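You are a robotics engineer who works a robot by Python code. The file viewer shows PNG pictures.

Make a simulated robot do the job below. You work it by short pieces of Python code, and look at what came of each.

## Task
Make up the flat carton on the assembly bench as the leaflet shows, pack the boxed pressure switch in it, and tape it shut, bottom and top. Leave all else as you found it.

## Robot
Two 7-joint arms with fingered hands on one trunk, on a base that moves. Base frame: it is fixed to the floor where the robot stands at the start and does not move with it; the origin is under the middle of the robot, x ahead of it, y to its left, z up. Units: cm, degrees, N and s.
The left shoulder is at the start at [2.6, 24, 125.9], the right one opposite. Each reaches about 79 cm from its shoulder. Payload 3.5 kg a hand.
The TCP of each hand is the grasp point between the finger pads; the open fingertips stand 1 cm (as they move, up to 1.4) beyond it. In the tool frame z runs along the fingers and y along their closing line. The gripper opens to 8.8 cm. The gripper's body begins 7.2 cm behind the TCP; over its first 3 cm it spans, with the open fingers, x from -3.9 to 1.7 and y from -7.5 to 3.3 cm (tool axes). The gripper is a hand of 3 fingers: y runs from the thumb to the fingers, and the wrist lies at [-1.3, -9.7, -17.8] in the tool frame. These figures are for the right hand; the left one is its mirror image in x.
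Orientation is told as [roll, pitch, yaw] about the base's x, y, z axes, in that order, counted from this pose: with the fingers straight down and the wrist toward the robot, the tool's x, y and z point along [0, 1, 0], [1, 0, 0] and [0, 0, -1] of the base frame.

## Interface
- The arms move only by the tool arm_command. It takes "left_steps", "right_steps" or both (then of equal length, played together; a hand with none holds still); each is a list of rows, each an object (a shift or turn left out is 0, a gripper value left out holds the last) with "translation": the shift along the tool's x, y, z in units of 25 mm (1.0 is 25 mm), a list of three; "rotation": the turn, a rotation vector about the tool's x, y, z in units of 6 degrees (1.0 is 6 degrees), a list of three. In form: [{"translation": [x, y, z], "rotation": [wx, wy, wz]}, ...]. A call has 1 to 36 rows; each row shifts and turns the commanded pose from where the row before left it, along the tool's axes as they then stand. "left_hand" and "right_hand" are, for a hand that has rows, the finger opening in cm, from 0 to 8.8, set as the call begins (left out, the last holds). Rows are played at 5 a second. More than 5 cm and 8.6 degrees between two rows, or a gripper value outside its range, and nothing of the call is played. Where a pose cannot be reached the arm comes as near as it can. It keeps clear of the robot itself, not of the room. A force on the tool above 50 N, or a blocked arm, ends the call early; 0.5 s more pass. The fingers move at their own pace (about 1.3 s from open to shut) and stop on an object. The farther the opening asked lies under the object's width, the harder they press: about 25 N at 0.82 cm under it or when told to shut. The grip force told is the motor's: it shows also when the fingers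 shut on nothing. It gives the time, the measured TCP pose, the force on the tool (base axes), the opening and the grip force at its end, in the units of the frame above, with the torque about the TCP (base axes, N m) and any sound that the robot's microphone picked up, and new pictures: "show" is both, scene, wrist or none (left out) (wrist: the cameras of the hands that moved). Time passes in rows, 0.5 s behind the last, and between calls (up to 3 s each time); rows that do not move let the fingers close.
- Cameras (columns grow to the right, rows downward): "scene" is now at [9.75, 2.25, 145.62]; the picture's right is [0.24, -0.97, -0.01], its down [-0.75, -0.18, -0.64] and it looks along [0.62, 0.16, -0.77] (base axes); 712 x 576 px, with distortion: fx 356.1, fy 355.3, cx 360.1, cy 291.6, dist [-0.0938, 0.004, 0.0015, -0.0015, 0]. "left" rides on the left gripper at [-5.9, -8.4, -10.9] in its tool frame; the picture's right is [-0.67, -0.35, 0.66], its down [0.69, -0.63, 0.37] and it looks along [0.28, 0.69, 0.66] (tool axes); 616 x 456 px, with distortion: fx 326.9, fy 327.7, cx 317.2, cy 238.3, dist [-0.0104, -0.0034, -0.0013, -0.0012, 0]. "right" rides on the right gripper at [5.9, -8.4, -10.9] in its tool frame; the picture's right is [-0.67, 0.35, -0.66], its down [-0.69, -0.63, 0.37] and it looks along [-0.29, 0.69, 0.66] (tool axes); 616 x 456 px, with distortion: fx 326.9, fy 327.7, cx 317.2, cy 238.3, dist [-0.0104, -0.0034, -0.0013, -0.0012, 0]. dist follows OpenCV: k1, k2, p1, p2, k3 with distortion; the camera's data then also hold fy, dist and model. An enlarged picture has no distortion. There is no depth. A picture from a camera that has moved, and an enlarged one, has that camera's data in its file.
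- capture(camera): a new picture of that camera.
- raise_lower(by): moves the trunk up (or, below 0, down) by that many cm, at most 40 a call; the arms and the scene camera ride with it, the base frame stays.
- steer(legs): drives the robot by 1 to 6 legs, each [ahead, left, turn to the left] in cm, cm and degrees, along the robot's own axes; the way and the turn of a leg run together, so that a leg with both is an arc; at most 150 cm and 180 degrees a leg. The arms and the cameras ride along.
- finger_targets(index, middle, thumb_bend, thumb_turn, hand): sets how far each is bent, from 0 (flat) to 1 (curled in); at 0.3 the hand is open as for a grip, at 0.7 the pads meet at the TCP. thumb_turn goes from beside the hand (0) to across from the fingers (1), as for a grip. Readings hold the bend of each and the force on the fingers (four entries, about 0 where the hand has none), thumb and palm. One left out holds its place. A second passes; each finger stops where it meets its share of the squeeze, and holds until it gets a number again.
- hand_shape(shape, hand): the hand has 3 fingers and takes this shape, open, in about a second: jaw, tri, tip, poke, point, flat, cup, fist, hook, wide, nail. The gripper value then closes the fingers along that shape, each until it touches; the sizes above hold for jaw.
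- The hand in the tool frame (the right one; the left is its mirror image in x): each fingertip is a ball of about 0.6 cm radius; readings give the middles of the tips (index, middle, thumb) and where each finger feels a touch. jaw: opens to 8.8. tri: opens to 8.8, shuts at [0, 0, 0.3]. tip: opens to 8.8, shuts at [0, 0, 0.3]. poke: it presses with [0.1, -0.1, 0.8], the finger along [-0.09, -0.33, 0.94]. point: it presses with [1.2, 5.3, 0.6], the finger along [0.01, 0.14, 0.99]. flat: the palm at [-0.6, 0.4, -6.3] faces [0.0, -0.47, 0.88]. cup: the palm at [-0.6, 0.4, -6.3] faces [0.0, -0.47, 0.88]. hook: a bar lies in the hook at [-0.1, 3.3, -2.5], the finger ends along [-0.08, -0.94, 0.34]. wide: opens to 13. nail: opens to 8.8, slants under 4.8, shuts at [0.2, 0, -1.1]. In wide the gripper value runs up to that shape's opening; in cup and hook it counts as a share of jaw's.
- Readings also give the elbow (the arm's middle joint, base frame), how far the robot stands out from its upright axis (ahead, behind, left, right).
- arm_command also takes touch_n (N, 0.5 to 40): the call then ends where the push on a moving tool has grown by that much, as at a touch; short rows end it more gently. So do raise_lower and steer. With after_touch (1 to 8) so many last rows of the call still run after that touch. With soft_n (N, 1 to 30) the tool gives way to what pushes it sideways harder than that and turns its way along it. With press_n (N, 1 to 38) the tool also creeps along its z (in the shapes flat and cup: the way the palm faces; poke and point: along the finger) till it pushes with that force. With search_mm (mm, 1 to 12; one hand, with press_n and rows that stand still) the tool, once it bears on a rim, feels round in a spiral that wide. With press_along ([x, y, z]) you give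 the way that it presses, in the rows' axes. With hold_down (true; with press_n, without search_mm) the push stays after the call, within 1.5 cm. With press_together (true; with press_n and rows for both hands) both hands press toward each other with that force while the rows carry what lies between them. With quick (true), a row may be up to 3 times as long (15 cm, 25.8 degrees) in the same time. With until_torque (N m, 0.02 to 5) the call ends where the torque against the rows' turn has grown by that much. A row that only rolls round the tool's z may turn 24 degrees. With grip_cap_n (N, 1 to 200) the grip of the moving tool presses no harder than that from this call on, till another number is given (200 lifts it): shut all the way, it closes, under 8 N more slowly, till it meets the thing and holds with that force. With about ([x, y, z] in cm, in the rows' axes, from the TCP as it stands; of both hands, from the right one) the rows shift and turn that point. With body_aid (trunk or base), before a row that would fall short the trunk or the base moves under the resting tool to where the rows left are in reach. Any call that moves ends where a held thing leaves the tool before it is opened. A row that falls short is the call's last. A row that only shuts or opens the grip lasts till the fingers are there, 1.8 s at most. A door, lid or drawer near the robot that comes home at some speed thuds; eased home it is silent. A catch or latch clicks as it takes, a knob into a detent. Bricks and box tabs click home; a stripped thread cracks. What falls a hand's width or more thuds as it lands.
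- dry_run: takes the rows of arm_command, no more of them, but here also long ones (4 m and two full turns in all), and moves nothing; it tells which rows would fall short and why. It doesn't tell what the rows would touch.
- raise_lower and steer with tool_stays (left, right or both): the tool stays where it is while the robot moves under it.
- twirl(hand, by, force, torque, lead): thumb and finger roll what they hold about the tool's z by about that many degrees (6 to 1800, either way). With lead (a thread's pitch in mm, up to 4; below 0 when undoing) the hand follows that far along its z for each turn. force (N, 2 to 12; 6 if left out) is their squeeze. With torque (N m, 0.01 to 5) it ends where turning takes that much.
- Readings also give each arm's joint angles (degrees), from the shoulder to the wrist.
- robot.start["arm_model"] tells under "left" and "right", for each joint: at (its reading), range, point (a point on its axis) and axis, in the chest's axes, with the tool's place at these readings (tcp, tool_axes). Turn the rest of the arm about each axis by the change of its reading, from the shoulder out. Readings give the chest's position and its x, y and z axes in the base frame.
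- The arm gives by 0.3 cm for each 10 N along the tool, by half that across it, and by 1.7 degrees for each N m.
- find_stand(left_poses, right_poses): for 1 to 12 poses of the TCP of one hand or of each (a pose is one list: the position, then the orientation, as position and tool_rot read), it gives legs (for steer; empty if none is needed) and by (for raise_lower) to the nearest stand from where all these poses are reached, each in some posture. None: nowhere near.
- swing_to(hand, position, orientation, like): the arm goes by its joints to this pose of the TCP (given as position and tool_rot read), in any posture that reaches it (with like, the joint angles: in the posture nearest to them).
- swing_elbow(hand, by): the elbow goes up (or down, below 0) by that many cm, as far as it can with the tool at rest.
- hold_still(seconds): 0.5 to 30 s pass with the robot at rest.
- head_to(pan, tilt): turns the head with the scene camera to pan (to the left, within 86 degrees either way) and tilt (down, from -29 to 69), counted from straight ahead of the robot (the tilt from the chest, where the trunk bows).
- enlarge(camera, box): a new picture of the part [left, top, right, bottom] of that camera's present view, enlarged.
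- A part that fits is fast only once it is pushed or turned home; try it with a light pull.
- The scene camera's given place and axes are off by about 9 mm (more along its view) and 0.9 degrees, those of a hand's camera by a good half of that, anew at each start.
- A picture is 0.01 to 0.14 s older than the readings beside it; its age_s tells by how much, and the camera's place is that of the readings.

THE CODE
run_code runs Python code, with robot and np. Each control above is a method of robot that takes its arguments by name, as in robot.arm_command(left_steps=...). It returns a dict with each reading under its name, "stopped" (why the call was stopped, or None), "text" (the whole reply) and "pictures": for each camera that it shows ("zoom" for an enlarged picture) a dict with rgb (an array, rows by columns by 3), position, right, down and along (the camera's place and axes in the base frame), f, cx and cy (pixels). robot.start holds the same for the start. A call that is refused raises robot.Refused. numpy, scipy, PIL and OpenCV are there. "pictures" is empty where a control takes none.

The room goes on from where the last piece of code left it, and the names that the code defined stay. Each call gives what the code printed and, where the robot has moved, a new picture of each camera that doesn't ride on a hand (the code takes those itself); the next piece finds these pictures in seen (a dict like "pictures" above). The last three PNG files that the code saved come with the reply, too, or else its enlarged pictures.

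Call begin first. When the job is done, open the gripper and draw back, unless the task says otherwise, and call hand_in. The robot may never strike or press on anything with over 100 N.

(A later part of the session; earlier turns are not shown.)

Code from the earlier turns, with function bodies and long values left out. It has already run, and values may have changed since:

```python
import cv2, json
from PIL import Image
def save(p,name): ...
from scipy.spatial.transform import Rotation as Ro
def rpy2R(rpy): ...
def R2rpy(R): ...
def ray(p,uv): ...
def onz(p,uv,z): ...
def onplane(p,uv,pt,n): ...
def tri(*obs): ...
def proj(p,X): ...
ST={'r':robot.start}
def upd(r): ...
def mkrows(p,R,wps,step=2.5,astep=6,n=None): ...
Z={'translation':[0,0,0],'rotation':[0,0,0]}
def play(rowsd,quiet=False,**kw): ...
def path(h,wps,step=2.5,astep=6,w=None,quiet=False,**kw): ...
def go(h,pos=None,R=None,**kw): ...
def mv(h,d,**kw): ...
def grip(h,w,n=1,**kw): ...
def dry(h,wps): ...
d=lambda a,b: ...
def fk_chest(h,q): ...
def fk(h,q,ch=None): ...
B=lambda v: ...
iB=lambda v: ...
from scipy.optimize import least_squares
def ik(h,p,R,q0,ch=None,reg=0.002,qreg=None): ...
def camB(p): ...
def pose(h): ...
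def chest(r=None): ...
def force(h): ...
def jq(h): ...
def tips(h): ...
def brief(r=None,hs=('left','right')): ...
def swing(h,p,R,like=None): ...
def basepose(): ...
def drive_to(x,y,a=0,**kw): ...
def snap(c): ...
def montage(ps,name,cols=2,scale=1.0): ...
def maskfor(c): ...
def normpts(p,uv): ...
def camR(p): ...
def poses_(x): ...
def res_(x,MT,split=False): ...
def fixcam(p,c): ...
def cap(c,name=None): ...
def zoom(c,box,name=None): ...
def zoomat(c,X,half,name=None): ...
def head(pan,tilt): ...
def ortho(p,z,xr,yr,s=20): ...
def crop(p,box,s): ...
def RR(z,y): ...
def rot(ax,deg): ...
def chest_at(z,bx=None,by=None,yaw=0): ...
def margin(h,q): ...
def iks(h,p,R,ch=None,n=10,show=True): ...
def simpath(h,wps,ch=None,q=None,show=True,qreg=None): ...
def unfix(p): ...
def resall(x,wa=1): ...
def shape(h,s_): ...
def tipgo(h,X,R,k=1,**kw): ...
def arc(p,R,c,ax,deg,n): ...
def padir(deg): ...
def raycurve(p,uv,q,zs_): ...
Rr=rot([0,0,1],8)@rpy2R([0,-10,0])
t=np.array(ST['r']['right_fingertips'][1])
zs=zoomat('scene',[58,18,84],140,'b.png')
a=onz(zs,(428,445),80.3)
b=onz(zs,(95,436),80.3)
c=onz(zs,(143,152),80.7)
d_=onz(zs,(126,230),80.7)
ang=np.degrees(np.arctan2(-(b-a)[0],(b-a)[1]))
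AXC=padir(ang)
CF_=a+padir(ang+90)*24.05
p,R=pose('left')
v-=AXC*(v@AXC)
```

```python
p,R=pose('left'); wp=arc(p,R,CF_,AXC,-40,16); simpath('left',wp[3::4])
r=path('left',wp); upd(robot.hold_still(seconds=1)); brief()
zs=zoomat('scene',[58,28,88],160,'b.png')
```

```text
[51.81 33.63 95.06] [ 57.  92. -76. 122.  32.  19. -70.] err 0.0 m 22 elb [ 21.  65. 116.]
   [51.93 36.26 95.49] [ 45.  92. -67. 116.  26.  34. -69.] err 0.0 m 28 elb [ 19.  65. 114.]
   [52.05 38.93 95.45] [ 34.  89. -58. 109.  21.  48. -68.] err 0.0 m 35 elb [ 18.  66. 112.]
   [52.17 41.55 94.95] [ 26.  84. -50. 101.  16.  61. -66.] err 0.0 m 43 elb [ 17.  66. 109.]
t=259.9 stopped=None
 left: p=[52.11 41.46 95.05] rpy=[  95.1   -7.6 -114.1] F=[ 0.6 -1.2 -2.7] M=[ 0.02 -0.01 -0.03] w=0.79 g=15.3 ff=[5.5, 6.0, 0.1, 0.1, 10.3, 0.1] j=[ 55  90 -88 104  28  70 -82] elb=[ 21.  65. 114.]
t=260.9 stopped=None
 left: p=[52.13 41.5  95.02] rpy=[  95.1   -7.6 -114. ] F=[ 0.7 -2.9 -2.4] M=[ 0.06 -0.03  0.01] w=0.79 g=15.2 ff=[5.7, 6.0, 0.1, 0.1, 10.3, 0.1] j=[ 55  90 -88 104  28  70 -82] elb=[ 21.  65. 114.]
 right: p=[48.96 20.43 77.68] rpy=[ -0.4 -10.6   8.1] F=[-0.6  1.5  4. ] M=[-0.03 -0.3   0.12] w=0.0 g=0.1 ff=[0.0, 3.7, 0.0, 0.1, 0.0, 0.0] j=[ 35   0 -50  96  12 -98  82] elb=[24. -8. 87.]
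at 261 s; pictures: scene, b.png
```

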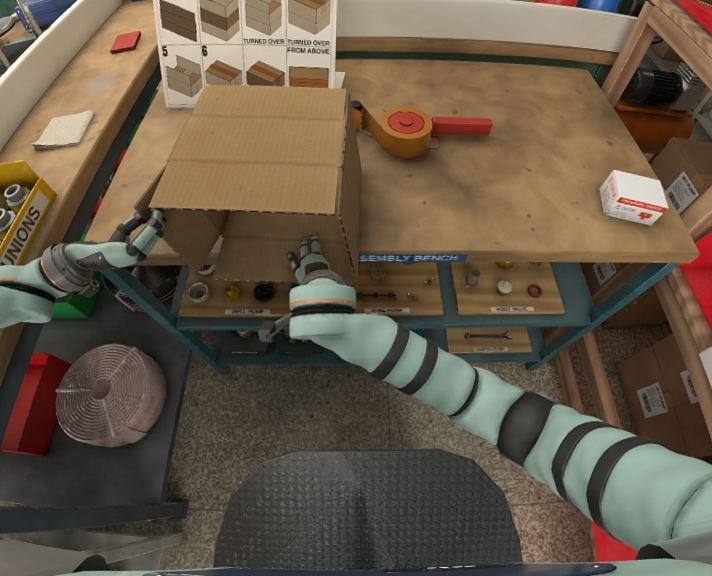

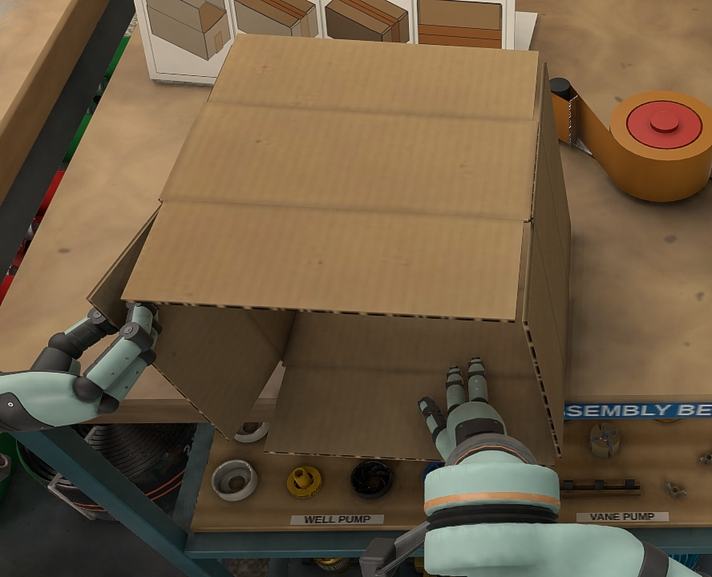

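```python
DIM=dict(L=24.4,W=16.6,Hl=10.2,Hs=9.5,F=8.35,gl=0.4,gs=0.25)
# carton frame: a long axis, b short axis, c tube axis. side in 'A+','A-' (short walls at +-a), 'B+','B-' (long walls at +-b)
FL=[(s_,e) for e in (1,-1) for s_ in('A+','A-','B+','B-')]
def cpt(st,side,e,s_,tip):
    D=DIM; g=np.radians(st['g']); a=np.array([1,0,0.]); b=np.array([np.sin(g),np.cos(g),0]); c=np.array([0,0,1.]); sg=1 if side[1]=='+' else -1
    if side[0]=='A': mid=sg*a*D['L']/2; al=b; n=sg*np.array([np.cos(g),-np.sin(g),0]); half=D['W']/2-(D['gs'] if tip else 0); H=D['Hs']
    else: mid=sg*b*D['W']/2; al=a; n=sg*np.array([0,1.,0]); half=D['L']/2-(D['gl'] if tip else 0); H=D['Hl']
    f=np.radians(st['f'][(side,e)])
    X=mid+s_*half*al+e*H/2*c+tip*D['F']*(e*c*np.cos(f)-n*np.sin(f))
    return st['R']@X+st['p']
def cfit(st,obs,free=(),pose_w=0.01,con=None,fixg=False):
    free=list(free)
    def mk(x):
        s2=dict(st); s2['p']=st['p']+x[:3]; s2['R']=Ro.from_rotvec(np.radians(x[3:6])).as_matrix()@st['R']; s2['g']=st['g']+x[6]; s2['f']=dict(st['f'])
        for k,v in zip(free,x[7:]): s2['f'][k]+=v
        return s2
    def f(x):
        s2=mk(x); out=[]
        for pic,uv,key in obs:
            X=cpt(s2,*key); d=(X-pic['position'])@pic['along']; out+=list((proj(pic,X)[0]-uv)*d/pic['f'])
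        out+=list(x[:6]*pose_w)+[x[6]*(10 if fixg else 0.003)]+list(x[7:]*0.002)
        if con: out+=list(con(s2))
        return np.array(out)
    s=least_squares(f,np.zeros(7+len(free))); s2=mk(s.x)
    print('p',s2['p'],'axes',s2['R'].T.round(3).tolist(),'skew',round(s2['g'],1),{k:round(s2['f'][k],1) for k in free},'res',np.linalg.norm(s.fun[:2*len(obs)].reshape(-1,2),axis=1))
    return s2
def cdraw(st,pic,name=None):
    im=np.array(pic['rgb'],np.uint8).copy()
    for side,e in FL:
        q=proj(pic,[cpt(st,side,e,-1,0),cpt(st,side,e,-1,1),cpt(st,side,e,1,1),cpt(st,side,e,1,0)])
        cv2.polylines(im,[q.round().astype(np.int32)],True,(0,255,0) if e==1 else (0,160,255),1)
    if name: Image.fromarray(im).save(name)
    return im
# lying: a=+Y, b=-Z?, c=-X (toward the robot)  -> a x b = c
Rc0=np.array([[0,1,0],[0,0,-1],[-1,0,0]],float).T; print(np.linalg.det(Rc0))
CS=dict(p=np.array([62,26,88.3]),R=Rc0,g=-5.,f={k:0. for k in FL}); CS['f'][('A+',1)]=-20
obs=[(zs,(123,297),('B-',1,1,1)),(zs,(516,319),('B-',1,-1,1)),(zs,(530,220),('B-',1,-1,0)),(zs,(161,201),('B-',1,1,0)),(zs,(538,52),('B-',-1,-1,1)),(zs,(236,35),('B-',-1,1,1)),(zs,(265,452),('B+',1,1,1)),(zs,(560,455),('A-',1,1,1)),(zs,(88,299),('A+',1,-1,1)),(zs,(229,440),('A+',1,1,1))]
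CS=cfit(CS,obs,free=[('A+',1),('B-',1)],con=lambda s:[cpt(s,'B+',e,k,0)[2]-80.05 for e in(1,-1) for k in (1,-1)]); cdraw(CS,zs,'a.png');
```

```text
1.0
p [62.93 26.6  88.71] axes [[0.045, 0.999, 0.021], [0.013, 0.021, -1.0], [-0.999, 0.045, -0.012]] skew -8.8 {('A+', 1): np.float64(-20.0), ('B-', 1): np.float64(-4.2)} res [0.26 0.34 0.39 0.69 0.51 0.87 0.65 0.45 0.23 0.43]
at 261 s; pictures: a.png
```

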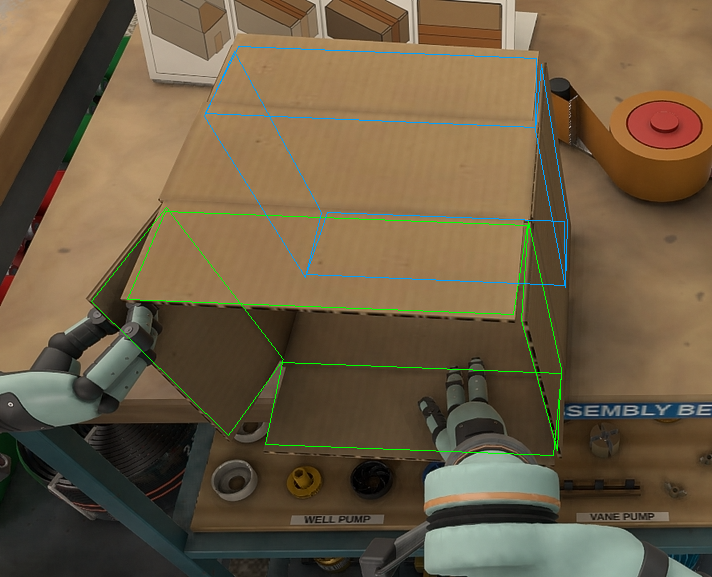

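```python
p,R=pose('left'); r=path('left',arc(p,R,CF_,AXC,12,6))
upd(robot.hold_still(seconds=2)); brief()
r=grip('left',6,n=4); upd(robot.hold_still(seconds=2)); brief()
zs=zoomat('scene',[58,28,88],160,'b.png')
```

```text
t=263.2 stopped=None
 left: p=[52.06 38.39 95.45] rpy=[  90.9    3.5 -113.6] F=[ 0.3 -0.1 -3. ] M=[ 0.06 -0.04  0.01] w=0.8 g=15.4 ff=[5.4, 6.3, 0.0, 0.0, 10.9, 0.0] j=[ 59  93 -88 113  33  51 -81] elb=[ 21.  65. 116.]
t=265.2 stopped=None
 left: p=[52.05 38.4  95.45] rpy=[  90.9    3.5 -113.6] F=[ 0.5  0.5 -2.5] M=[ 0.04  0.01 -0.04] w=0.6 g=14.9 ff=[4.8, 6.5, 0.0, 0.1, 10.7, 0.0] j=[ 59  93 -88 113  33  51 -81] elb=[ 21.  65. 116.]
 right: p=[48.94 20.41 77.72] rpy=[ -0.4 -10.7   7.9] F=[-0.4  0.8  4.4] M=[-0.04 -0.35  0.09] w=0.0 g=0.1 ff=[0.0, 4.1, 0.0, 0.1, 0.0, 0.1] j=[ 35   0 -50  96  12 -98  82] elb=[24. -8. 87.]
t=267.4 stopped=None
 left: p=[52.05 38.39 95.4 ] rpy=[  90.9    3.3 -113.6] F=[-1.1 -0.3 -1.1] M=[ 0.04 -0.01 -0.03] w=6.14 g=0.0 ff=[0.1, 0.3, 0.0, 0.1, 0.0, 0.0] j=[ 59  93 -88 112  33  51 -81] elb=[ 21.  65. 116.]
t=269.4 stopped=None
 left: p=[52.05 38.38 95.4 ] rpy=[  90.9    3.3 -113.6] F=[-0.  -0.1 -0.2] M=[-0.01 -0.04 -0.02] w=6.14 g=0.1 ff=[0.0, 0.4, 0.0, 0.0, 0.0, 0.1] j=[ 59  93 -88 112  33  51 -81] elb=[ 21.  65. 116.]
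 right: p=[49.21 20.45 77.41] rpy=[ -0.3 -10.6   7.7] F=[-1.2  0.5  4.5] M=[-0.04 -0.32 -0.01] w=0.0 g=0.1 ff=[0.0, 3.8, 0.0, 0.0, 0.0, 0.0] j=[ 35   0 -50  95  11 -97  83] elb=[24. -8. 87.]
at 269 s; pictures: scene, b.png
```

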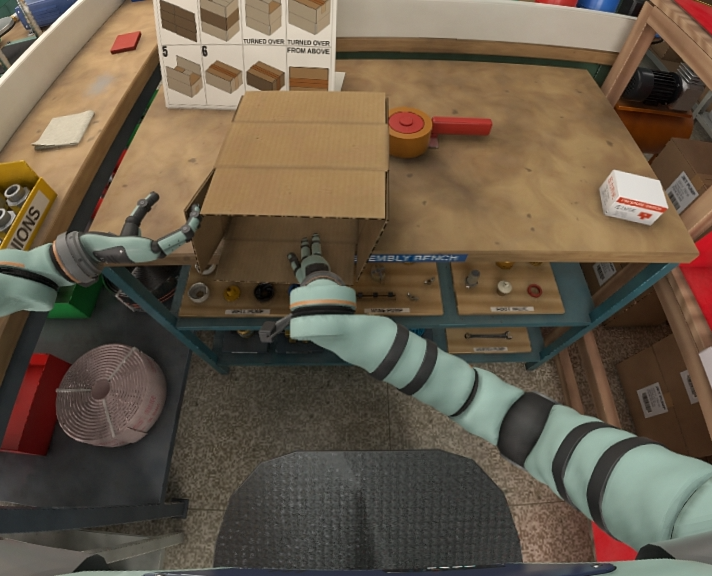

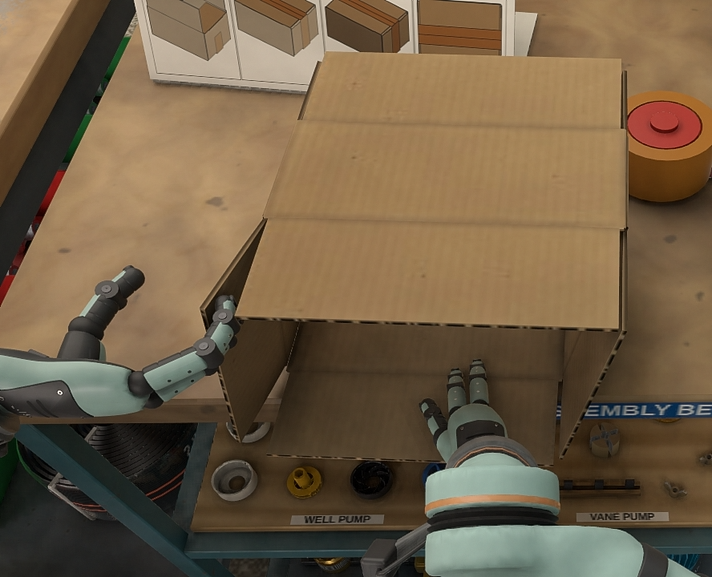

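```python
obs=[(zs,(235,315),('B-',1,1,1)),(zs,(618,328),('B-',1,-1,1)),(zs,(626,229),('B-',1,-1,0)),(zs,(264,218),('B-',1,1,0)),(zs,(621,58),('B-',-1,-1,1)),(zs,(325,52),('B-',-1,1,1)),(zs,(299,119),('B-',-1,1,0)),(zs,(627,128),('B-',-1,-1,0)),(zs,(267,454),('B+',1,1,1)),(zs,(560,457),('A-',1,1,1)),(zs,(627,331),('A-',1,-1,1)),(zs,(201,307),('A+',1,-1,1)),(zs,(240,441),('A+',1,1,1))]
onb=lambda s:[cpt(s,'B+',e,k,0)[2]-80.05 for e in(1,-1) for k in (1,-1)]
for W in (16.6,17.0,17.4):
    DIM['W']=W; c2=cfit(CS,obs,free=[('A+',1)],con=onb)
DIM['W']=17.0; CS=cfit(CS,obs,free=[('A+',1)],con=onb); cdraw(CS,zs,'a.png');
```

```text
p [62.52 23.09 88.46] axes [[0.052, 0.999, -0.0], [0.017, -0.001, -1.0], [-0.998, 0.052, -0.017]] skew 13.9 {('A+', 1): np.float64(-14.2)} res [0.16 0.23 0.32 0.37 0.49 0.39 0.48 0.45 0.59 0.44 0.26 0.11 0.42]
p [62.4  23.12 88.51] axes [[0.054, 0.999, -0.001], [0.02, -0.002, -1.0], [-0.998, 0.054, -0.02]] skew 14.2 {('A+', 1): np.float64(-13.9)} res [0.17 0.25 0.25 0.3  0.31 0.23 0.37 0.31 0.42 0.23 0.21 0.07 0.25]
p [62.29 23.14 88.55] axes [[0.055, 0.998, -0.002], [0.022, -0.003, -1.0], [-0.998, 0.055, -0.023]] skew 14.5 {('A+', 1): np.float64(-13.6)} res [0.19 0.28 0.2  0.23 0.18 0.1  0.28 0.18 0.25 0.05 0.16 0.04 0.09]
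p [62.4  23.12 88.51] axes [[0.054, 0.999, -0.001], [0.02, -0.002, -1.0], [-0.998, 0.054, -0.02]] skew 14.2 {('A+', 1): np.float64(-13.9)} res [0.17 0.25 0.25 0.3  0.31 0.23 0.37 0.31 0.42 0.23 0.21 0.07 0.25]
at 269 s; pictures: a.png
```

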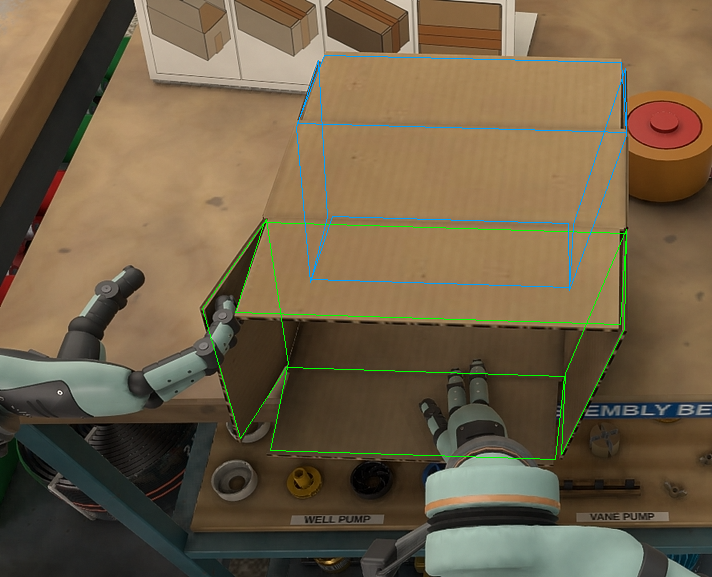

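```python
DIM['W']=17.2; DIM['F']=8.4; CS=cfit(CS,obs,free=[('A+',1)],con=onb)
def flap_pinch(st,side,e,depth=3.0,s_=0.0,thumb_out=True):
    r0=cpt(st,side,e,s_,0); t0=cpt(st,side,e,0,1)-cpt(st,side,e,0,0); t0/=np.linalg.norm(t0)
    al=cpt(st,side,e,1,0)-cpt(st,side,e,-1,0); n=np.cross(al,t0); n/=np.linalg.norm(n)
    ref=cpt(st,side,e,0,0)-st['p']-st['R'][:,2]*e*5; 
    # n -> outer face normal
    f=np.radians(st['f'][(side,e)]); outn=ref/np.linalg.norm(ref)*np.cos(f)+st['R'][:,2]*e*np.sin(f)
    if n@outn<0: n=-n
    X=r0+t0*(DIM['F']-depth)-0.15*n
    return X,RR(-t0,-n if thumb_out else n)
mv('right',[0,0,1.5],step=0.5,quiet=True); mv('right',[-14,-2,2],step=1.5)
Xr,Rr=flap_pinch(CS,'A-',1); print(Xr,Rr.T)
shape('right','jaw')
wps=[([42,8,88],rpy2R([0,-20,45])),(Xr-Rr[:,2]*7,Rr),(Xr,Rr)]
simpath('right',wps); dry('right',wps);
```

```text
p [62.38 23.13 88.51] axes [[0.054, 0.999, -0.001], [0.02, -0.002, -1.0], [-0.998, 0.054, -0.02]] skew 14.3 {('A+', 1): np.float64(-13.7)} res [0.17 0.26 0.2  0.24 0.2  0.11 0.31 0.23 0.31 0.1  0.18 0.06 0.15]
t=273.5 stopped=None
 right: p=[35.1  18.22 80.99] rpy=[ -0.3 -10.2   7.8] F=[-0.   0.9  0. ] M=[-0.03 -0.   -0.01] w=0.0 g=0.1 ff=[0.1, 0.0, 0.0, 0.1, 0.0, 0.0] j=[  15   -1  -62  121    4 -116   85] elb=[13. -8. 83.]
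[51.59 11.64 88.36] [[ 0.03  0.24 -0.97]
 [ 0.05  0.97  0.25]
 [ 1.   -0.05  0.02]]
   [42.  8. 88.] [ 27.  39. -38. 138.  45. -75.  46.] err 0.0 m 6 elb [ 21. -28.  91.]
   [44.6  12.02 88.22] [ 20.  31. -63. 119. -63. -46.  26.] err 0.0 m 25 elb [ 17. -24.  87.]
   [51.59 11.64 88.36] [ 25.  28. -55. 110. -62. -36.  26.] err 0.0 m 34 elb [ 20. -22.  87.]
10 every row is in reach
right fingertips at the last pose, as now bent (base frame): [[47.7, 26.7, 89.0], [48.0, 26.4, 90.4], [49.2, 17.7, 86.2]]
at 274 s; pictures: scene
```

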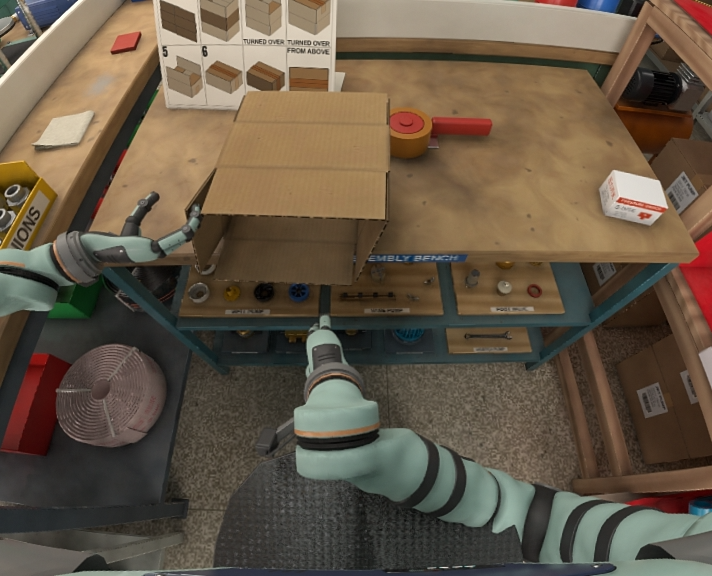

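```python
r=path('right',[([39,10,87],rpy2R([0,-20,45])),(Xr-Rr[:,2]*7,Rr)],w=4.5); print(tips('right'))
zs=zoomat('scene',[58,24,88],160,'b.png'); cdraw(CS,zs,'b.png'); Rc=cap('right'); cdraw(CS,Rc,'c.png');
```

```text
t=279.3 stopped=None
 right: p=[44.5  11.93 88.15] rpy=[-91.1 -14.3  87.3] F=[ 0.5 -0.5  0.2] M=[ 0.03 -0.02  0.  ] w=4.46 g=0.1 ff=[0.0, 0.1, 0.0, 0.0, 0.0, 0.0] j=[ 38  37 -81 120 -52 -69  40] elb=[ 25. -25.  91.]
[[44.94 14.73 88.34]
 [44.88 14.43 89.72]
 [44.56  9.09 87.4 ]]
at 279 s; pictures: scene, b.png, c.png
```

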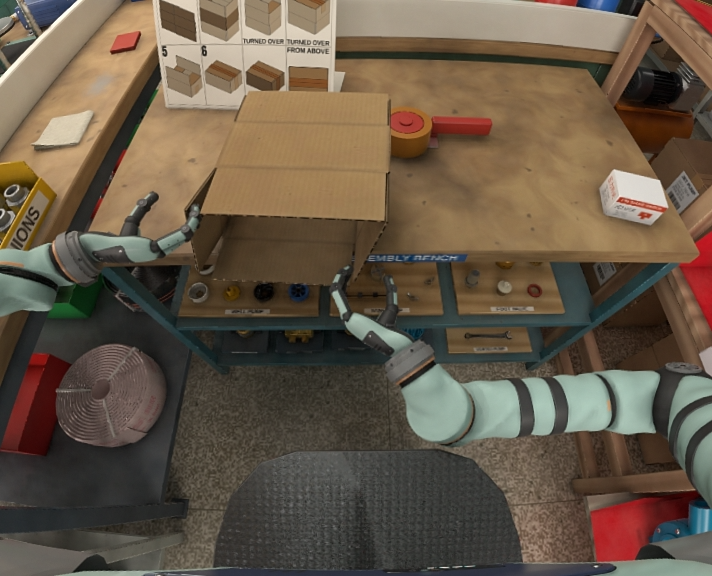

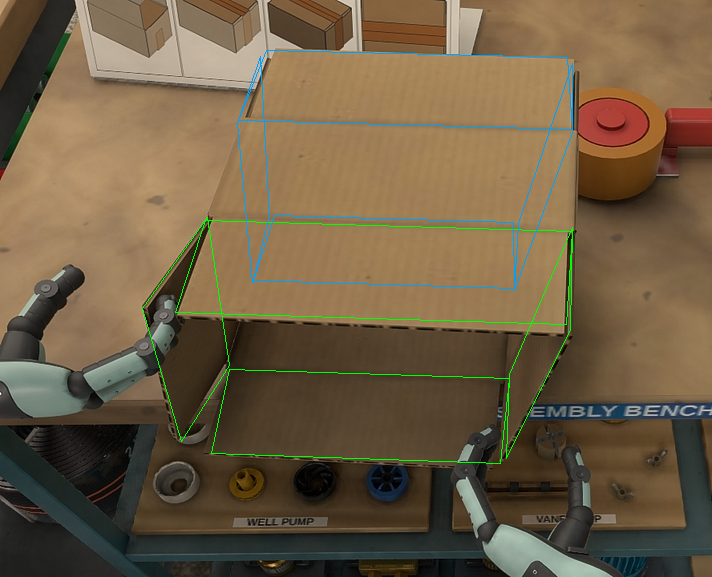

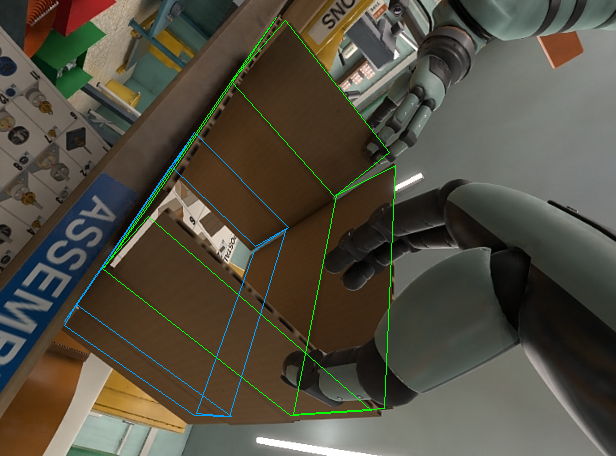

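```python
Xr2=Xr+[0,-0.1,0]
r=go('right',Xr2,Rr,step=1,touch_n=5)
r=grip('right',0,n=4,grip_cap_n=18)
Xl,Rl=flap_pinch(CS,'A+',1); print(Xl,Rl.T, pose('left'))
simpath('left',[(Xl,Rl)])
r=go('left',Xl+Rl[:,1]*-1.0,Rl,step=1,astep=3); print(tips('left'))
zs=zoomat('scene',[58,24,88],160,'b.png')
```

```text
t=282.7 stopped=None
 right: p=[51.72 11.65 88.3 ] rpy=[-91.1 -14.3  87.3] F=[ 0.   0.  -0.1] M=[-0.02 -0.03 -0.03] w=4.46 g=0.1 ff=[0.1, 0.0, 0.0, 0.0, 0.0, 0.1] j=[ 45  37 -77 111 -50 -62  46] elb=[ 28. -25.  93.]
t=285.4 stopped=None
 right: p=[51.86 11.65 88.45] rpy=[-91.2 -14.3  87.2] F=[0.7 1.5 0.5] M=[ 0.05 -0.03 -0.03] w=0.0 g=18.1 ff=[15.5, 3.4, 0.1, 0.0, 17.8, 0.0] j=[ 45  37 -77 111 -50 -62  46] elb=[ 28. -25.  93.]
[53.08 36.95 88.57] [[-0.03 -0.24  0.97]
 [-0.28 -0.93 -0.24]
 [ 0.96 -0.28 -0.04]] (array([52.19, 38.22, 95.46]), array([[-0.04, -0.4 ,  0.92],
       [-0.05, -0.91, -0.4 ],
       [ 1.  , -0.06,  0.02]]))
   [53.08 36.95 88.57] [ 36.  83. -63. 112.  38.  27. -87.] err 0.0 m 32 elb [ 20.  65. 109.]
t=287.2 stopped=None
 left: p=[53.31 37.96 88.76] rpy=[  87.7   14.2 -107.1] F=[-0.2 -0.8 -0.5] M=[-0.03  0.01  0.  ] w=6.04 g=0.1 ff=[0.0, 0.0, 0.1, 0.0, 0.1, 0.1] j=[ 52  87 -83 112  48  35 -97] elb=[ 21.  65. 112.]
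[[52.69 34.63 87.26]
 [52.6  34.34 88.74]
 [54.68 41.3  89.61]]
at 287 s; pictures: scene, b.png
```

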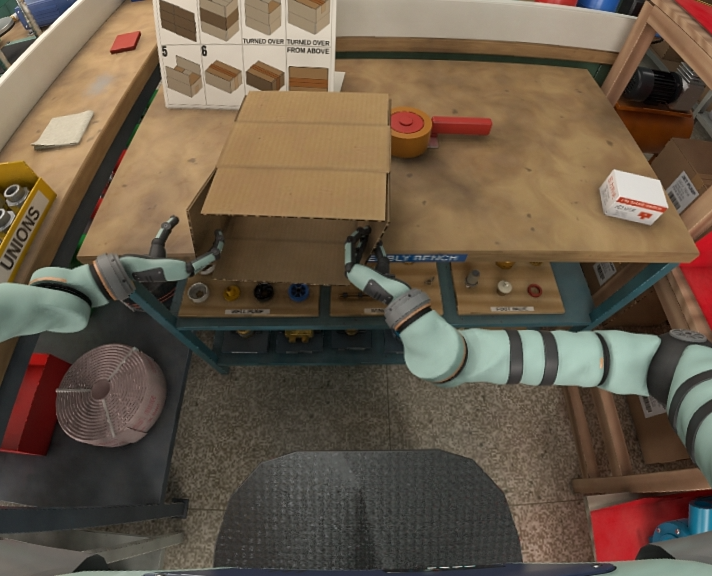

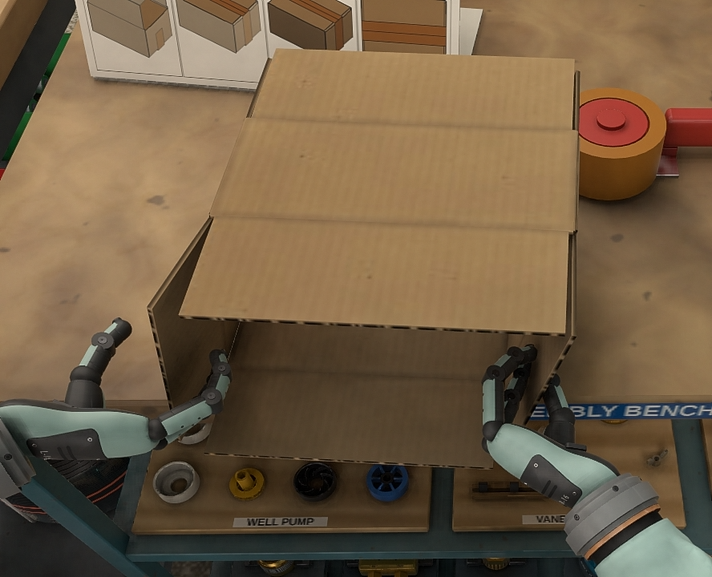

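```python
r=go('left',Xl,Rl,step=0.5,quiet=True)
r=grip('left',0,n=5,grip_cap_n=18)
def flapframe(st,side,e):
    o=cpt(st,side,e,0,0); t0=cpt(st,side,e,0,1)-o; al=cpt(st,side,e,1,0)-o; t0/=np.linalg.norm(t0); al/=np.linalg.norm(al)
    return o,np.c_[al,t0,np.cross(al,t0)]
def attach(st,h,side,e):
    o,F=flapframe(st,side,e); p,R=pose(h); return (side,e,F.T@(p-o),F.T@R)
def handpose(st,att):
    o,F=flapframe(st,att[0],att[1]); return o+F@att[2],F@att[3]
def cset(st,**kw):
    s2=dict(st); s2['f']=dict(st['f']); f=kw.pop('f',{}); s2.update(kw); s2['f'].update(f); return s2
def cinterp(a,b,t):
    rv=Ro.from_matrix(b['R']@a['R'].T).as_rotvec()
    return dict(p=a['p']+(np.array(b['p'])-a['p'])*t,R=Ro.from_rotvec(rv*t).as_matrix()@a['R'],g=a['g']+(b['g']-a['g'])*t,f={k:a['f'][k]+(b['f'][k]-a['f'][k])*t for k in FL})
def cseq(a,states):
    out=[]
    for b,n in states:
        out+=[cinterp(a,b,i/n) for i in range(1,n+1)]; a=b
    return out
def crows(seq,ATT): return {h:mkrows(*pose(h),[(*handpose(s_,ATT[h]),1) for s_ in seq]) for h in ATT}
def lowest(st): return min(cpt(st,sd,e,k,t)[2] for sd,e in FL for k in(1,-1) for t in (0,1))
ATT={'left':attach(CS,'left','A+',1),'right':attach(CS,'right','A-',1)}
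Rly=np.array([[0,1,0],[0,0,-1],[-1,0,0]],float).T
Rup=rot([0,1,0],90)@Rly; print(Rup.T)
C1=cset(CS,p=np.array([62.4,22,91.]),R=Rly,g=0.,f={('A+',1):-5})
C2=cset(C1,p=np.array([60,18,97.]),R=rot([0,1,0],45)@Rly)
C3=cset(C1,p=np.array([52,14,95.5]),R=Rup)
seq=cseq(CS,[(C1,8),(C2,10),(C3,10)]); print([round(lowest(s_),1) for s_ in seq])
for h in ATT: simpath(h,[handpose(s_,ATT[h]) for s_ in (C1,C2,C3)])
rows=crows(seq,ATT); print(robot.dry_run(left_steps=rows['left'],right_steps=rows['right'])['text'])
```

```text
t=291.2 stopped=None
 left: p=[53.05 36.95 88.59] rpy=[  87.6   14.2 -107.1] F=[-0.3 -1.1  0.8] M=[-0.02  0.02 -0.03] w=0.01 g=18.2 ff=[14.1, 4.5, 0.0, 0.0, 17.6, 0.0] j=[ 51  86 -82 113  50  34 -99] elb=[ 22.  65. 112.]
[[ 0.  1.  0.]
 [-1.  0. -0.]
 [-0.  0.  1.]]
[np.float64(80.2), np.float64(80.5), np.float64(80.8), np.float64(81.1), np.float64(81.4), np.float64(81.7), np.float64(82.1), np.float64(82.4), np.float64(82.0), np.float64(81.6), np.float64(81.3), np.float64(81.0), np.float64(80.9), np.float64(80.8), np.float64(80.8), np.float64(80.9), np.float64(81.1), np.float64(81.4), np.float64(81.0), np.float64(80.7), np.float64(80.5), np.float64(80.5), np.float64(80.5), np.float64(80.6), np.float64(80.8), np.float64(81.1), np.float64(81.5), np.float64(82.0)]
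   [52.23 34.51 91.02] [  25.   77.  -52.  121.   76.   30. -120.] err 0.0 m 23 elb [ 18.  65. 105.]
   [ 52.83  30.51 104.2 ] [ 141.   86. -141.  127.  164.   -3. -113.] err 0.0 m 0 elb [ 23.  59. 131.]
   [ 52.02  26.51 105.67] [113.  73. -98.  99. 164. -63. -43.] err 0.0 m 0 elb [ 31.  56. 126.]
   [52.53  9.99 91.08] [ 51.  45. -76. 120. -31. -57.  24.] err 0.0 m 24 elb [ 30. -28.  98.]
   [ 53.07   5.99 104.04] [ 73.  59. -49. 126.  76. -66.  -1.] err 0.0 m 18 elb [ 34. -31. 111.]
   [ 52.08   1.99 105.37] [ 78.  53. -41.  96. 136. -98.  -2.] err 0.0 m 28 elb [ 36. -28. 112.]
every row is in reach
left fingertips at the last pose, as now bent (base frame): [[45.3, 35.9, 105.3], [46.7, 36.0, 105.5], [45.5, 37.0, 105.4]]
right fingertips at the last pose, as now bent (base frame): [[49.9, 12.4, 104.9], [51.3, 12.7, 105.1], [50.7, 11.5, 105.0]]
at 291 s; pictures: scene
```

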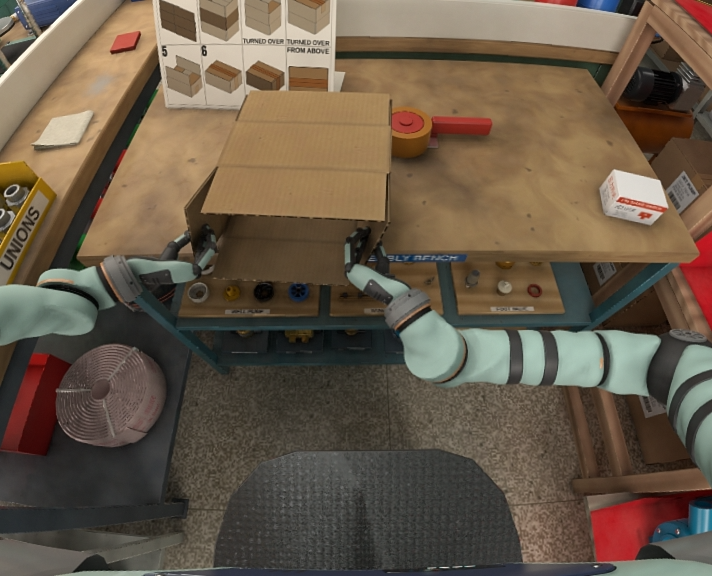

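```python
grip('left',4.5,n=3,quiet=True)
go('left',Xl-Rl[:,2]*9,Rl,step=1.5,quiet=True)
grip('right',4.5,n=3,quiet=True)
go('right',Xr2-Rr[:,2]*9,Rr,step=1.5,quiet=True)
r=drive_to(3.5,23,0); brief()
iks('left',[42,35,90],Rl,n=14); iks('right',[43,11,89],Rr,n=8);
```

```text
base (array([ 3.25, 22.9 ]), -0.40000000000000036) None
t=300.2 stopped=None
 left: p=[44.58 50.26 88.77] rpy=[  87.5   14.2 -106.6] F=[-0.3 -0.5 -0.2] M=[0.   0.   0.04] w=4.36 g=0.2 ff=[0.0, 0.1, 0.0, 0.0, 0.0, 0.1] j=[  42   97  -85  125   50   43 -111] elb=[ 17.  77. 115.]
 right: p=[42.55 22.87 88.01] rpy=[-91.4 -13.9  87. ] F=[0.4 0.  0.3] M=[ 0.02  0.02 -0.01] w=4.47 g=0.2 ff=[0.0, 0.1, 0.1, 0.0, 0.0, 0.0] j=[ 35  36 -82 122 -53 -71  38] elb=[ 24. -15.  90.]
   left [  -8.   33.  -15.  138. -128.   40.   36.] m 6 elb [ 4. 63. 88.]
   left [ 12.  66. -44. 139. -19. -16. -28.] m 5 elb [14. 74. 99.]
   left [ 11.  65. -43. 139. 157.  16. 140.] m 5 elb [14. 74. 98.]
   right [  2.  45. -44. 129. -83. -29.  41.] m 15 elb [  8. -21.  90.]
   right [-12.  25. -26. 129. 148.  -3. 147.] m 15 elb [ -0. -12.  86.]
   right [-12.  25. -26. 129. -33.   3. -35.] m 15 elb [ -0. -12.  86.]
at 300 s; pictures: scene
```

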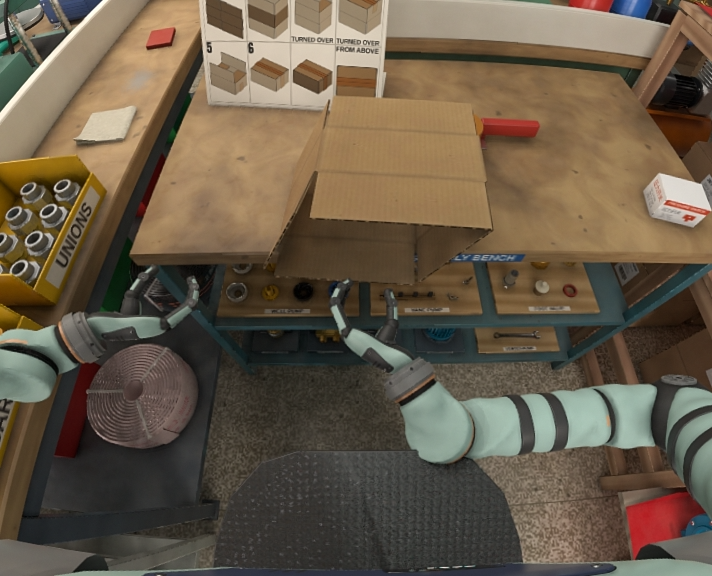

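```python
r=go('left',[43,41,96],Rl,step=2)
r=go('right',[42,10,89],rot([0,1,0],20)@Rr,step=2)
Rl2=rot([0,1,0],25)@Rl
def jpath(h,q1,n=8):
    q0=jq(h)
    for i in range(n+1):
        q=q0+(np.array(q1)-q0)*i/n; p,R,pts,_=fk(h,q); print(p.round(0),'wrist',pts[5].round(0),'elb',pts[3].round(0))
qt,e=ik('left',np.array([42,38,94.]),Rl2,np.array([30,50,-50,130,20,-50,0.])); print(qt,e); jpath('left',qt)
```

```text
t=302.1 stopped=None
 left: p=[43.05 40.96 96.16] rpy=[  87.6   14.2 -107.3] F=[ 0.7 -0.5  0.2] M=[0.   0.02 0.  ] w=4.36 g=0.0 ff=[0.0, 0.0, 0.1, 0.1, 0.1, 0.1] j=[  25   94  -52  144   99   21 -144] elb=[ 16.  77. 114.]
t=304.0 stopped=None
 right: p=[41.79  9.96 88.96] rpy=[-70.5 -12.5  82.3] F=[-0.5  0.9 -0.3] M=[-0.01  0.    0.  ] w=4.47 g=0.0 ff=[0.1, 0.0, 0.0, 0.1, 0.0, 0.0] j=[ 33  67 -75 143 -34 -61  45] elb=[ 20. -26. 101.]
[ 11.26  73.3  -20.37 144.    71.35 -32.01 -67.69] 0.022016412872402177
[43. 41. 96.] wrist [ 29.  54. 101.] elb [ 16.  77. 114.]
[42. 39. 96.] wrist [ 29.  54. 101.] elb [ 16.  77. 112.]
[41. 37. 96.] wrist [ 29.  53. 101.] elb [ 16.  77. 111.]
[41. 36. 96.] wrist [ 30.  53. 102.] elb [ 16.  76. 110.]
[40. 36. 96.] wrist [ 30.  52. 102.] elb [ 16.  76. 109.]
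[40. 36. 95.] wrist [ 30.  52. 103.] elb [ 16.  76. 107.]
[40. 36. 95.] wrist [ 30.  52. 103.] elb [ 15.  76. 106.]
[41. 37. 94.] wrist [ 31.  52. 103.] elb [ 15.  76. 105.]
[42. 38. 94.] wrist [ 31.  52. 104.] elb [ 14.  75. 104.]
at 304 s; pictures: scene
```

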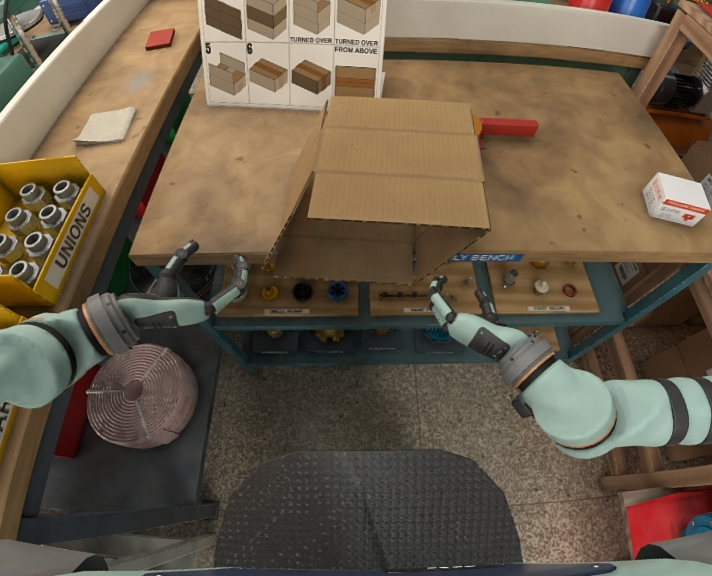

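```python
swing('left',np.array([42,38,94.]),Rl2,like=qt)
zs=zoomat('scene',[58,24,88],160,'b.png'); cdraw(CS,zs,'b.png');
```

```text
t=307.1 stopped=None
 left: p=[42.05 38.05 94.02] rpy=[  63.7    6.  -111. ] F=[ 0.2 -0.   0.3] M=[0.02 0.03 0.02] w=4.36 g=0.0 ff=[0.1, 0.1, 0.1, 0.1, 0.1, 0.0] j=[ -56  135   33  140  107   32 -116] elb=[ 24.  69. 126.]
at 307 s; pictures: scene, b.png
```

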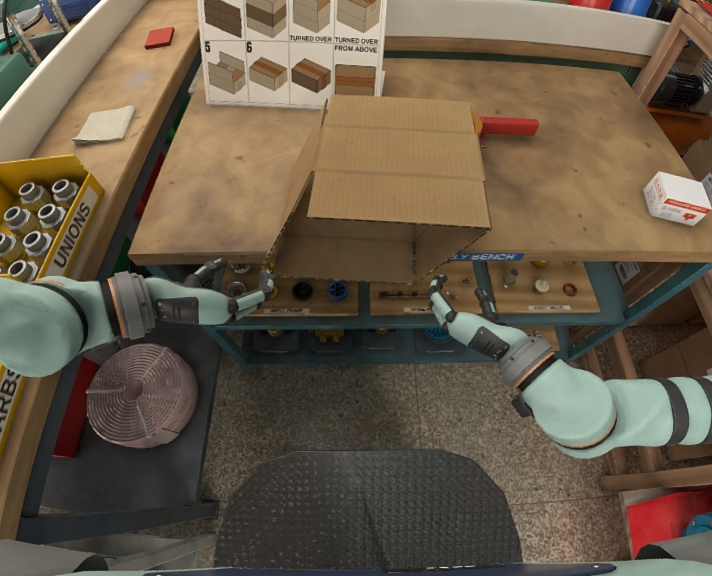

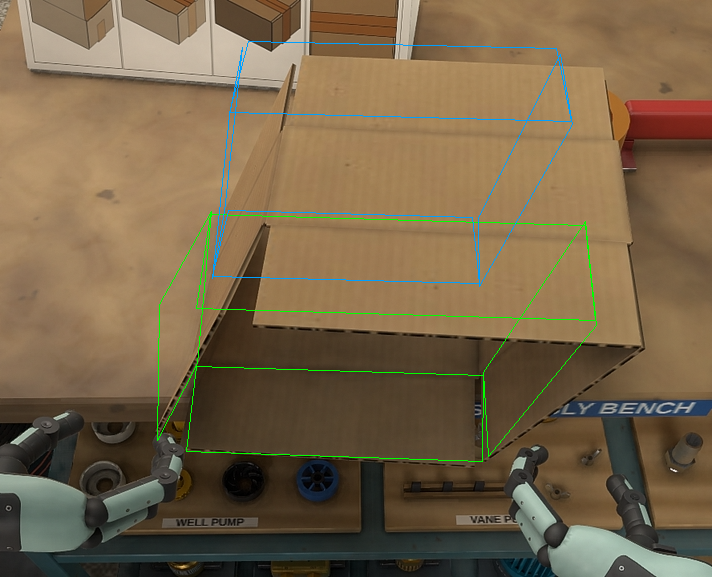

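```python
r=upd(robot.raise_lower(by=10)); brief(); print(chest()[0])
zs=zoomat('scene',[58,22,88],140,'b.png')
```

```text
t=308.9 stopped=None
 left: p=[ 42.05  37.98 103.94] rpy=[  63.7    5.8 -111.2] F=[-0.3 -0.4  0.6] M=[0.04 0.   0.02] w=4.36 g=0.1 ff=[0.0, 0.0, 0.0, 0.0, 0.0, 0.0] j=[ -59  147   28  133   97   40 -104] elb=[ 24.  66. 138.]
 right: p=[41.95  9.92 98.78] rpy=[-71.  -12.4  82.4] F=[-0.4  0.1 -0.4] M=[-0.01  0.02  0.01] w=4.47 g=0.0 ff=[0.1, 0.0, 0.1, 0.1, 0.1, 0.0] j=[  6  52 -45 136 -22 -36   9] elb=[  9. -23. 104.]
[  1.93  23.32 123.75]
at 309 s; pictures: scene, b.png
```

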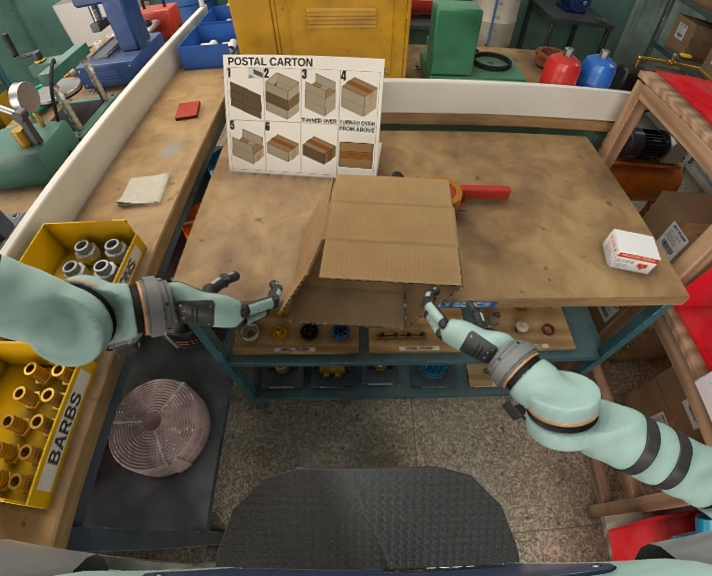

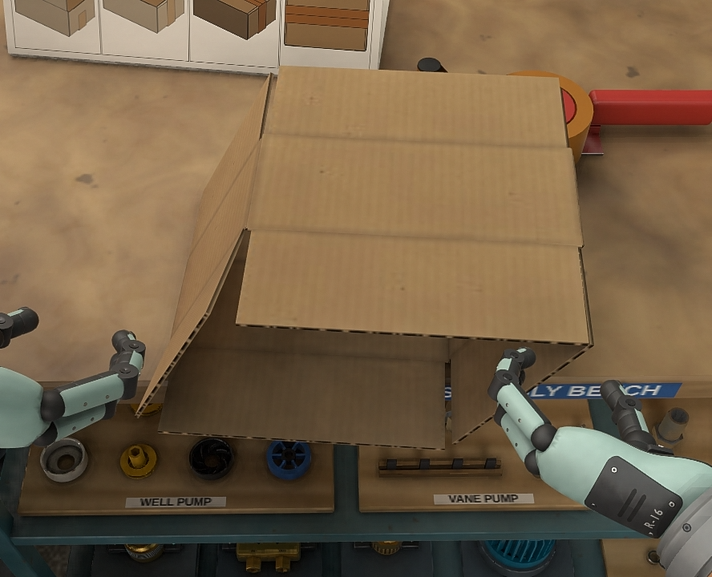

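```python
obs=[(zs,(236,322),('B-',1,1,1)),(zs,(587,343),('B-',1,-1,1)),(zs,(582,246),('B-',1,-1,0)),(zs,(246,229),('B-',1,1,0)),(zs,(559,77),('B-',-1,-1,1)),(zs,(279,67),('B-',-1,1,1)),(zs,(260,138),('B-',-1,1,0)),(zs,(573,149),('B-',-1,-1,0)),(zs,(158,433),('B+',1,1,1)),(zs,(445,448),('B+',1,-1,1)),(zs,(453,443),('A-',1,1,1)),(zs,(593,345),('A-',1,-1,1)),(zs,(206,316),('A+',1,-1,1)),(zs,(135,414),('A+',1,1,1))]
CS=cfit(CS,obs,free=[('A+',1),('A-',1)],con=onb)
def pitched(R,deg):
    # turn about the closing axis so that z dips
    y=R[:,1]; a=rot(y,deg)@R; b=rot(y,-deg)@R; return a if a[2,2]<b[2,2] else b
def attach2(st,side,e,p,R):
    o,F=flapframe(st,side,e); return (side,e,F.T@(p-o),F.T@R)
for pit in (35,):
    Xl,Rl=flap_pinch(CS,'A+',1,s_=0.0); Xr,Rr=flap_pinch(CS,'A-',1,s_=0.0); Rl=pitched(Rl,pit); Rr=pitched(Rr,pit)
    ATT={'left':attach2(CS,'A+',1,Xl,Rl),'right':attach2(CS,'A-',1,Xr,Rr)}
    C1=cset(CS,p=np.array([62.4,23,91.]),R=Rly,g=0.,f={('A+',1):-5})
    C2=cset(C1,p=np.array([57,23,97.]),R=rot([0,1,0],45)@Rly)
    C3=cset(C1,p=np.array([46,23,95.5]),R=rot([0,1,0],80)@Rly)
    for h in ATT:
        print(h); qs=iks(h,*handpose(CS,ATT[h]),n=12)
        for q in qs:
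            if q[5]<0: simpath(h,[handpose(s_,ATT[h]) for s_ in (C1,C2,C3)],q=q)
```

```text
p [62.32 21.44 87.74] axes [[0.083, 0.997, -0.003], [0.02, -0.005, -1.0], [-0.996, 0.083, -0.021]] skew 27.5 {('A+', 1): np.float64(-12.1), ('A-', 1): np.float64(-1.2)} res [0.11 0.24 0.28 0.31 0.21 0.14 0.17 0.16 0.3  0.14 0.1  0.05 0.16 0.19]
left
   left [  28.   36.  -39.  103. -156.   63.   76.] m 8 elb [ 21.  62. 102.]
   left [ 54.  52. -77. 104.  47. -39. -42.] m 40 elb [ 29.  66. 114.]
   left [ 18. -23.  18. 103. 159. 102.   1.] m 0 elb [15. 36. 97.]
   left [ 46.  50. -65. 104.  52. -45. -51.] m 40 elb [ 27.  66. 110.]
   [52.26 35.52 91.  ] [ 32.  53. -53. 109.  41. -24. -39.] err 0.0 m 35 elb [ 21.  68. 108.]
   [ 49.83  35.52 104.17] [ 56.  57. -46. 103. 119. -75. -27.] err 0.0 m 41 elb [ 29.  67. 117.]
   [ 44.24  35.52 105.49] [  59.   50.  -45.   90.  150. -102.   -5.] err 0.0 m 14 elb [ 31.  64. 116.]
   [52.26 35.52 91.  ] [ 27.  50. -47. 109.  48. -28. -49.] err 0.0 m 35 elb [ 20.  67. 106.]
   [ 49.83  35.52 104.17] [ 54.  55. -42. 103. 118. -78. -25.] err 0.0 m 41 elb [ 29.  67. 116.]
   [ 44.24  35.52 105.49] [  58.   50.  -43.   90.  149. -103.   -4.] err 0.0 m 15 elb [ 31.  64. 116.]
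right
   right [ 35.  53. -73.  97. -91. -29. 112.] m 47 elb [ 21. -22. 108.]
   right [ 15.  41. -42.  97.  -9.   8.  -6.] m 47 elb [ 14. -19. 101.]
   right [   2.   13.   -9.   96.   98.  -41. -114.] m 36 elb [ 8. -7. 94.]
   [52.25 10.83 91.  ] [  68.   58. -101.  110.  -23.  -30.   54.] err 0.0 m 34 elb [ 30. -20. 119.]
   [ 49.82  10.83 104.18] [ 122.   52. -138.  103.    2.   27.   66.] err 0.0 m 9 elb [ 31. -12. 141.]
   [ 44.24  10.83 105.5 ] [ 108.   53. -121.   90.  -28.   69.   90.] err 0.0 m 26 elb [ 33. -13. 136.]
   [52.25 10.83 91.  ] [ 11.  18. -15. 108.  60. -59. -77.] err 0.0 m 36 elb [13. -9. 95.]
   [ 49.82  10.83 104.18] [ 48.  42. -27. 103. 112. -99. -13.] err 0.0 m 41 elb [ 29. -17. 110.]
   [ 44.24  10.83 105.5 ] [  56.   44.  -37.   89.  146. -113.    6.] err 0.0 m 18 elb [ 31. -16. 114.]
at 309 s; pictures: none, as the robot has not moved
```

```python
Rt=rpy2R([0,-10,-15]); pt=np.array([47,42,104.])
qt,e=ik('left',pt,Rt,np.array([15,43,-5,120,65,-97,50.])); print(qt,e); jpath('left',qt)
Rr=rpy2R([0,-40,60]); print(Rr.T)
simpath('right',[([48,-5,100],rpy2R([0,-20,70])),([60,0,94],Rr),([61,23,93],Rr)]);
```

```text
[  24.64   38.01  -13.33  133.24   66.77 -110.74   65.77] 0.0006567779359302091
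[ 42.  38. 104.] wrist [ 31.  52. 114.] elb [ 24.  66. 138.]
[ 43.  44. 106.] wrist [ 31.  56. 117.] elb [ 18.  70. 139.]
[ 42.  50. 106.] wrist [ 30.  59. 119.] elb [ 12.  74. 136.]
[ 42.  54. 105.] wrist [ 30.  61. 120.] elb [  8.  76. 132.]
[ 41.  56. 104.] wrist [ 30.  62. 119.] elb [  6.  77. 125.]
[ 42.  55. 102.] wrist [ 31.  60. 118.] elb [  7.  77. 118.]
[ 43.  52. 101.] wrist [ 32.  57. 117.] elb [ 10.  74. 111.]
[ 45.  48. 102.] wrist [ 34.  53. 118.] elb [ 15.  70. 106.]
[ 47.  42. 104.] wrist [ 35.  46. 120.] elb [ 20.  64. 103.]
[[-0.87  0.5   0.  ]
 [ 0.38  0.66  0.64]
 [ 0.32  0.56 -0.77]]
   [ 48.  -5. 100.] [  78.   85. -102.   98.  -17.   43.   66.] err 0.0 m 45 elb [ 21. -27. 129.]
   [60.  0. 94.] [ 49.  56. -65.  65. -17.  49.  56.] err 0.0 m 63 elb [ 26. -22. 113.]
   [61. 23. 93.] [ 55.  33. -65.  68. -25.  18.  75.] err 0.0 m 56 elb [ 31. -11. 109.]
at 309 s; pictures: none, as the robot has not moved
```

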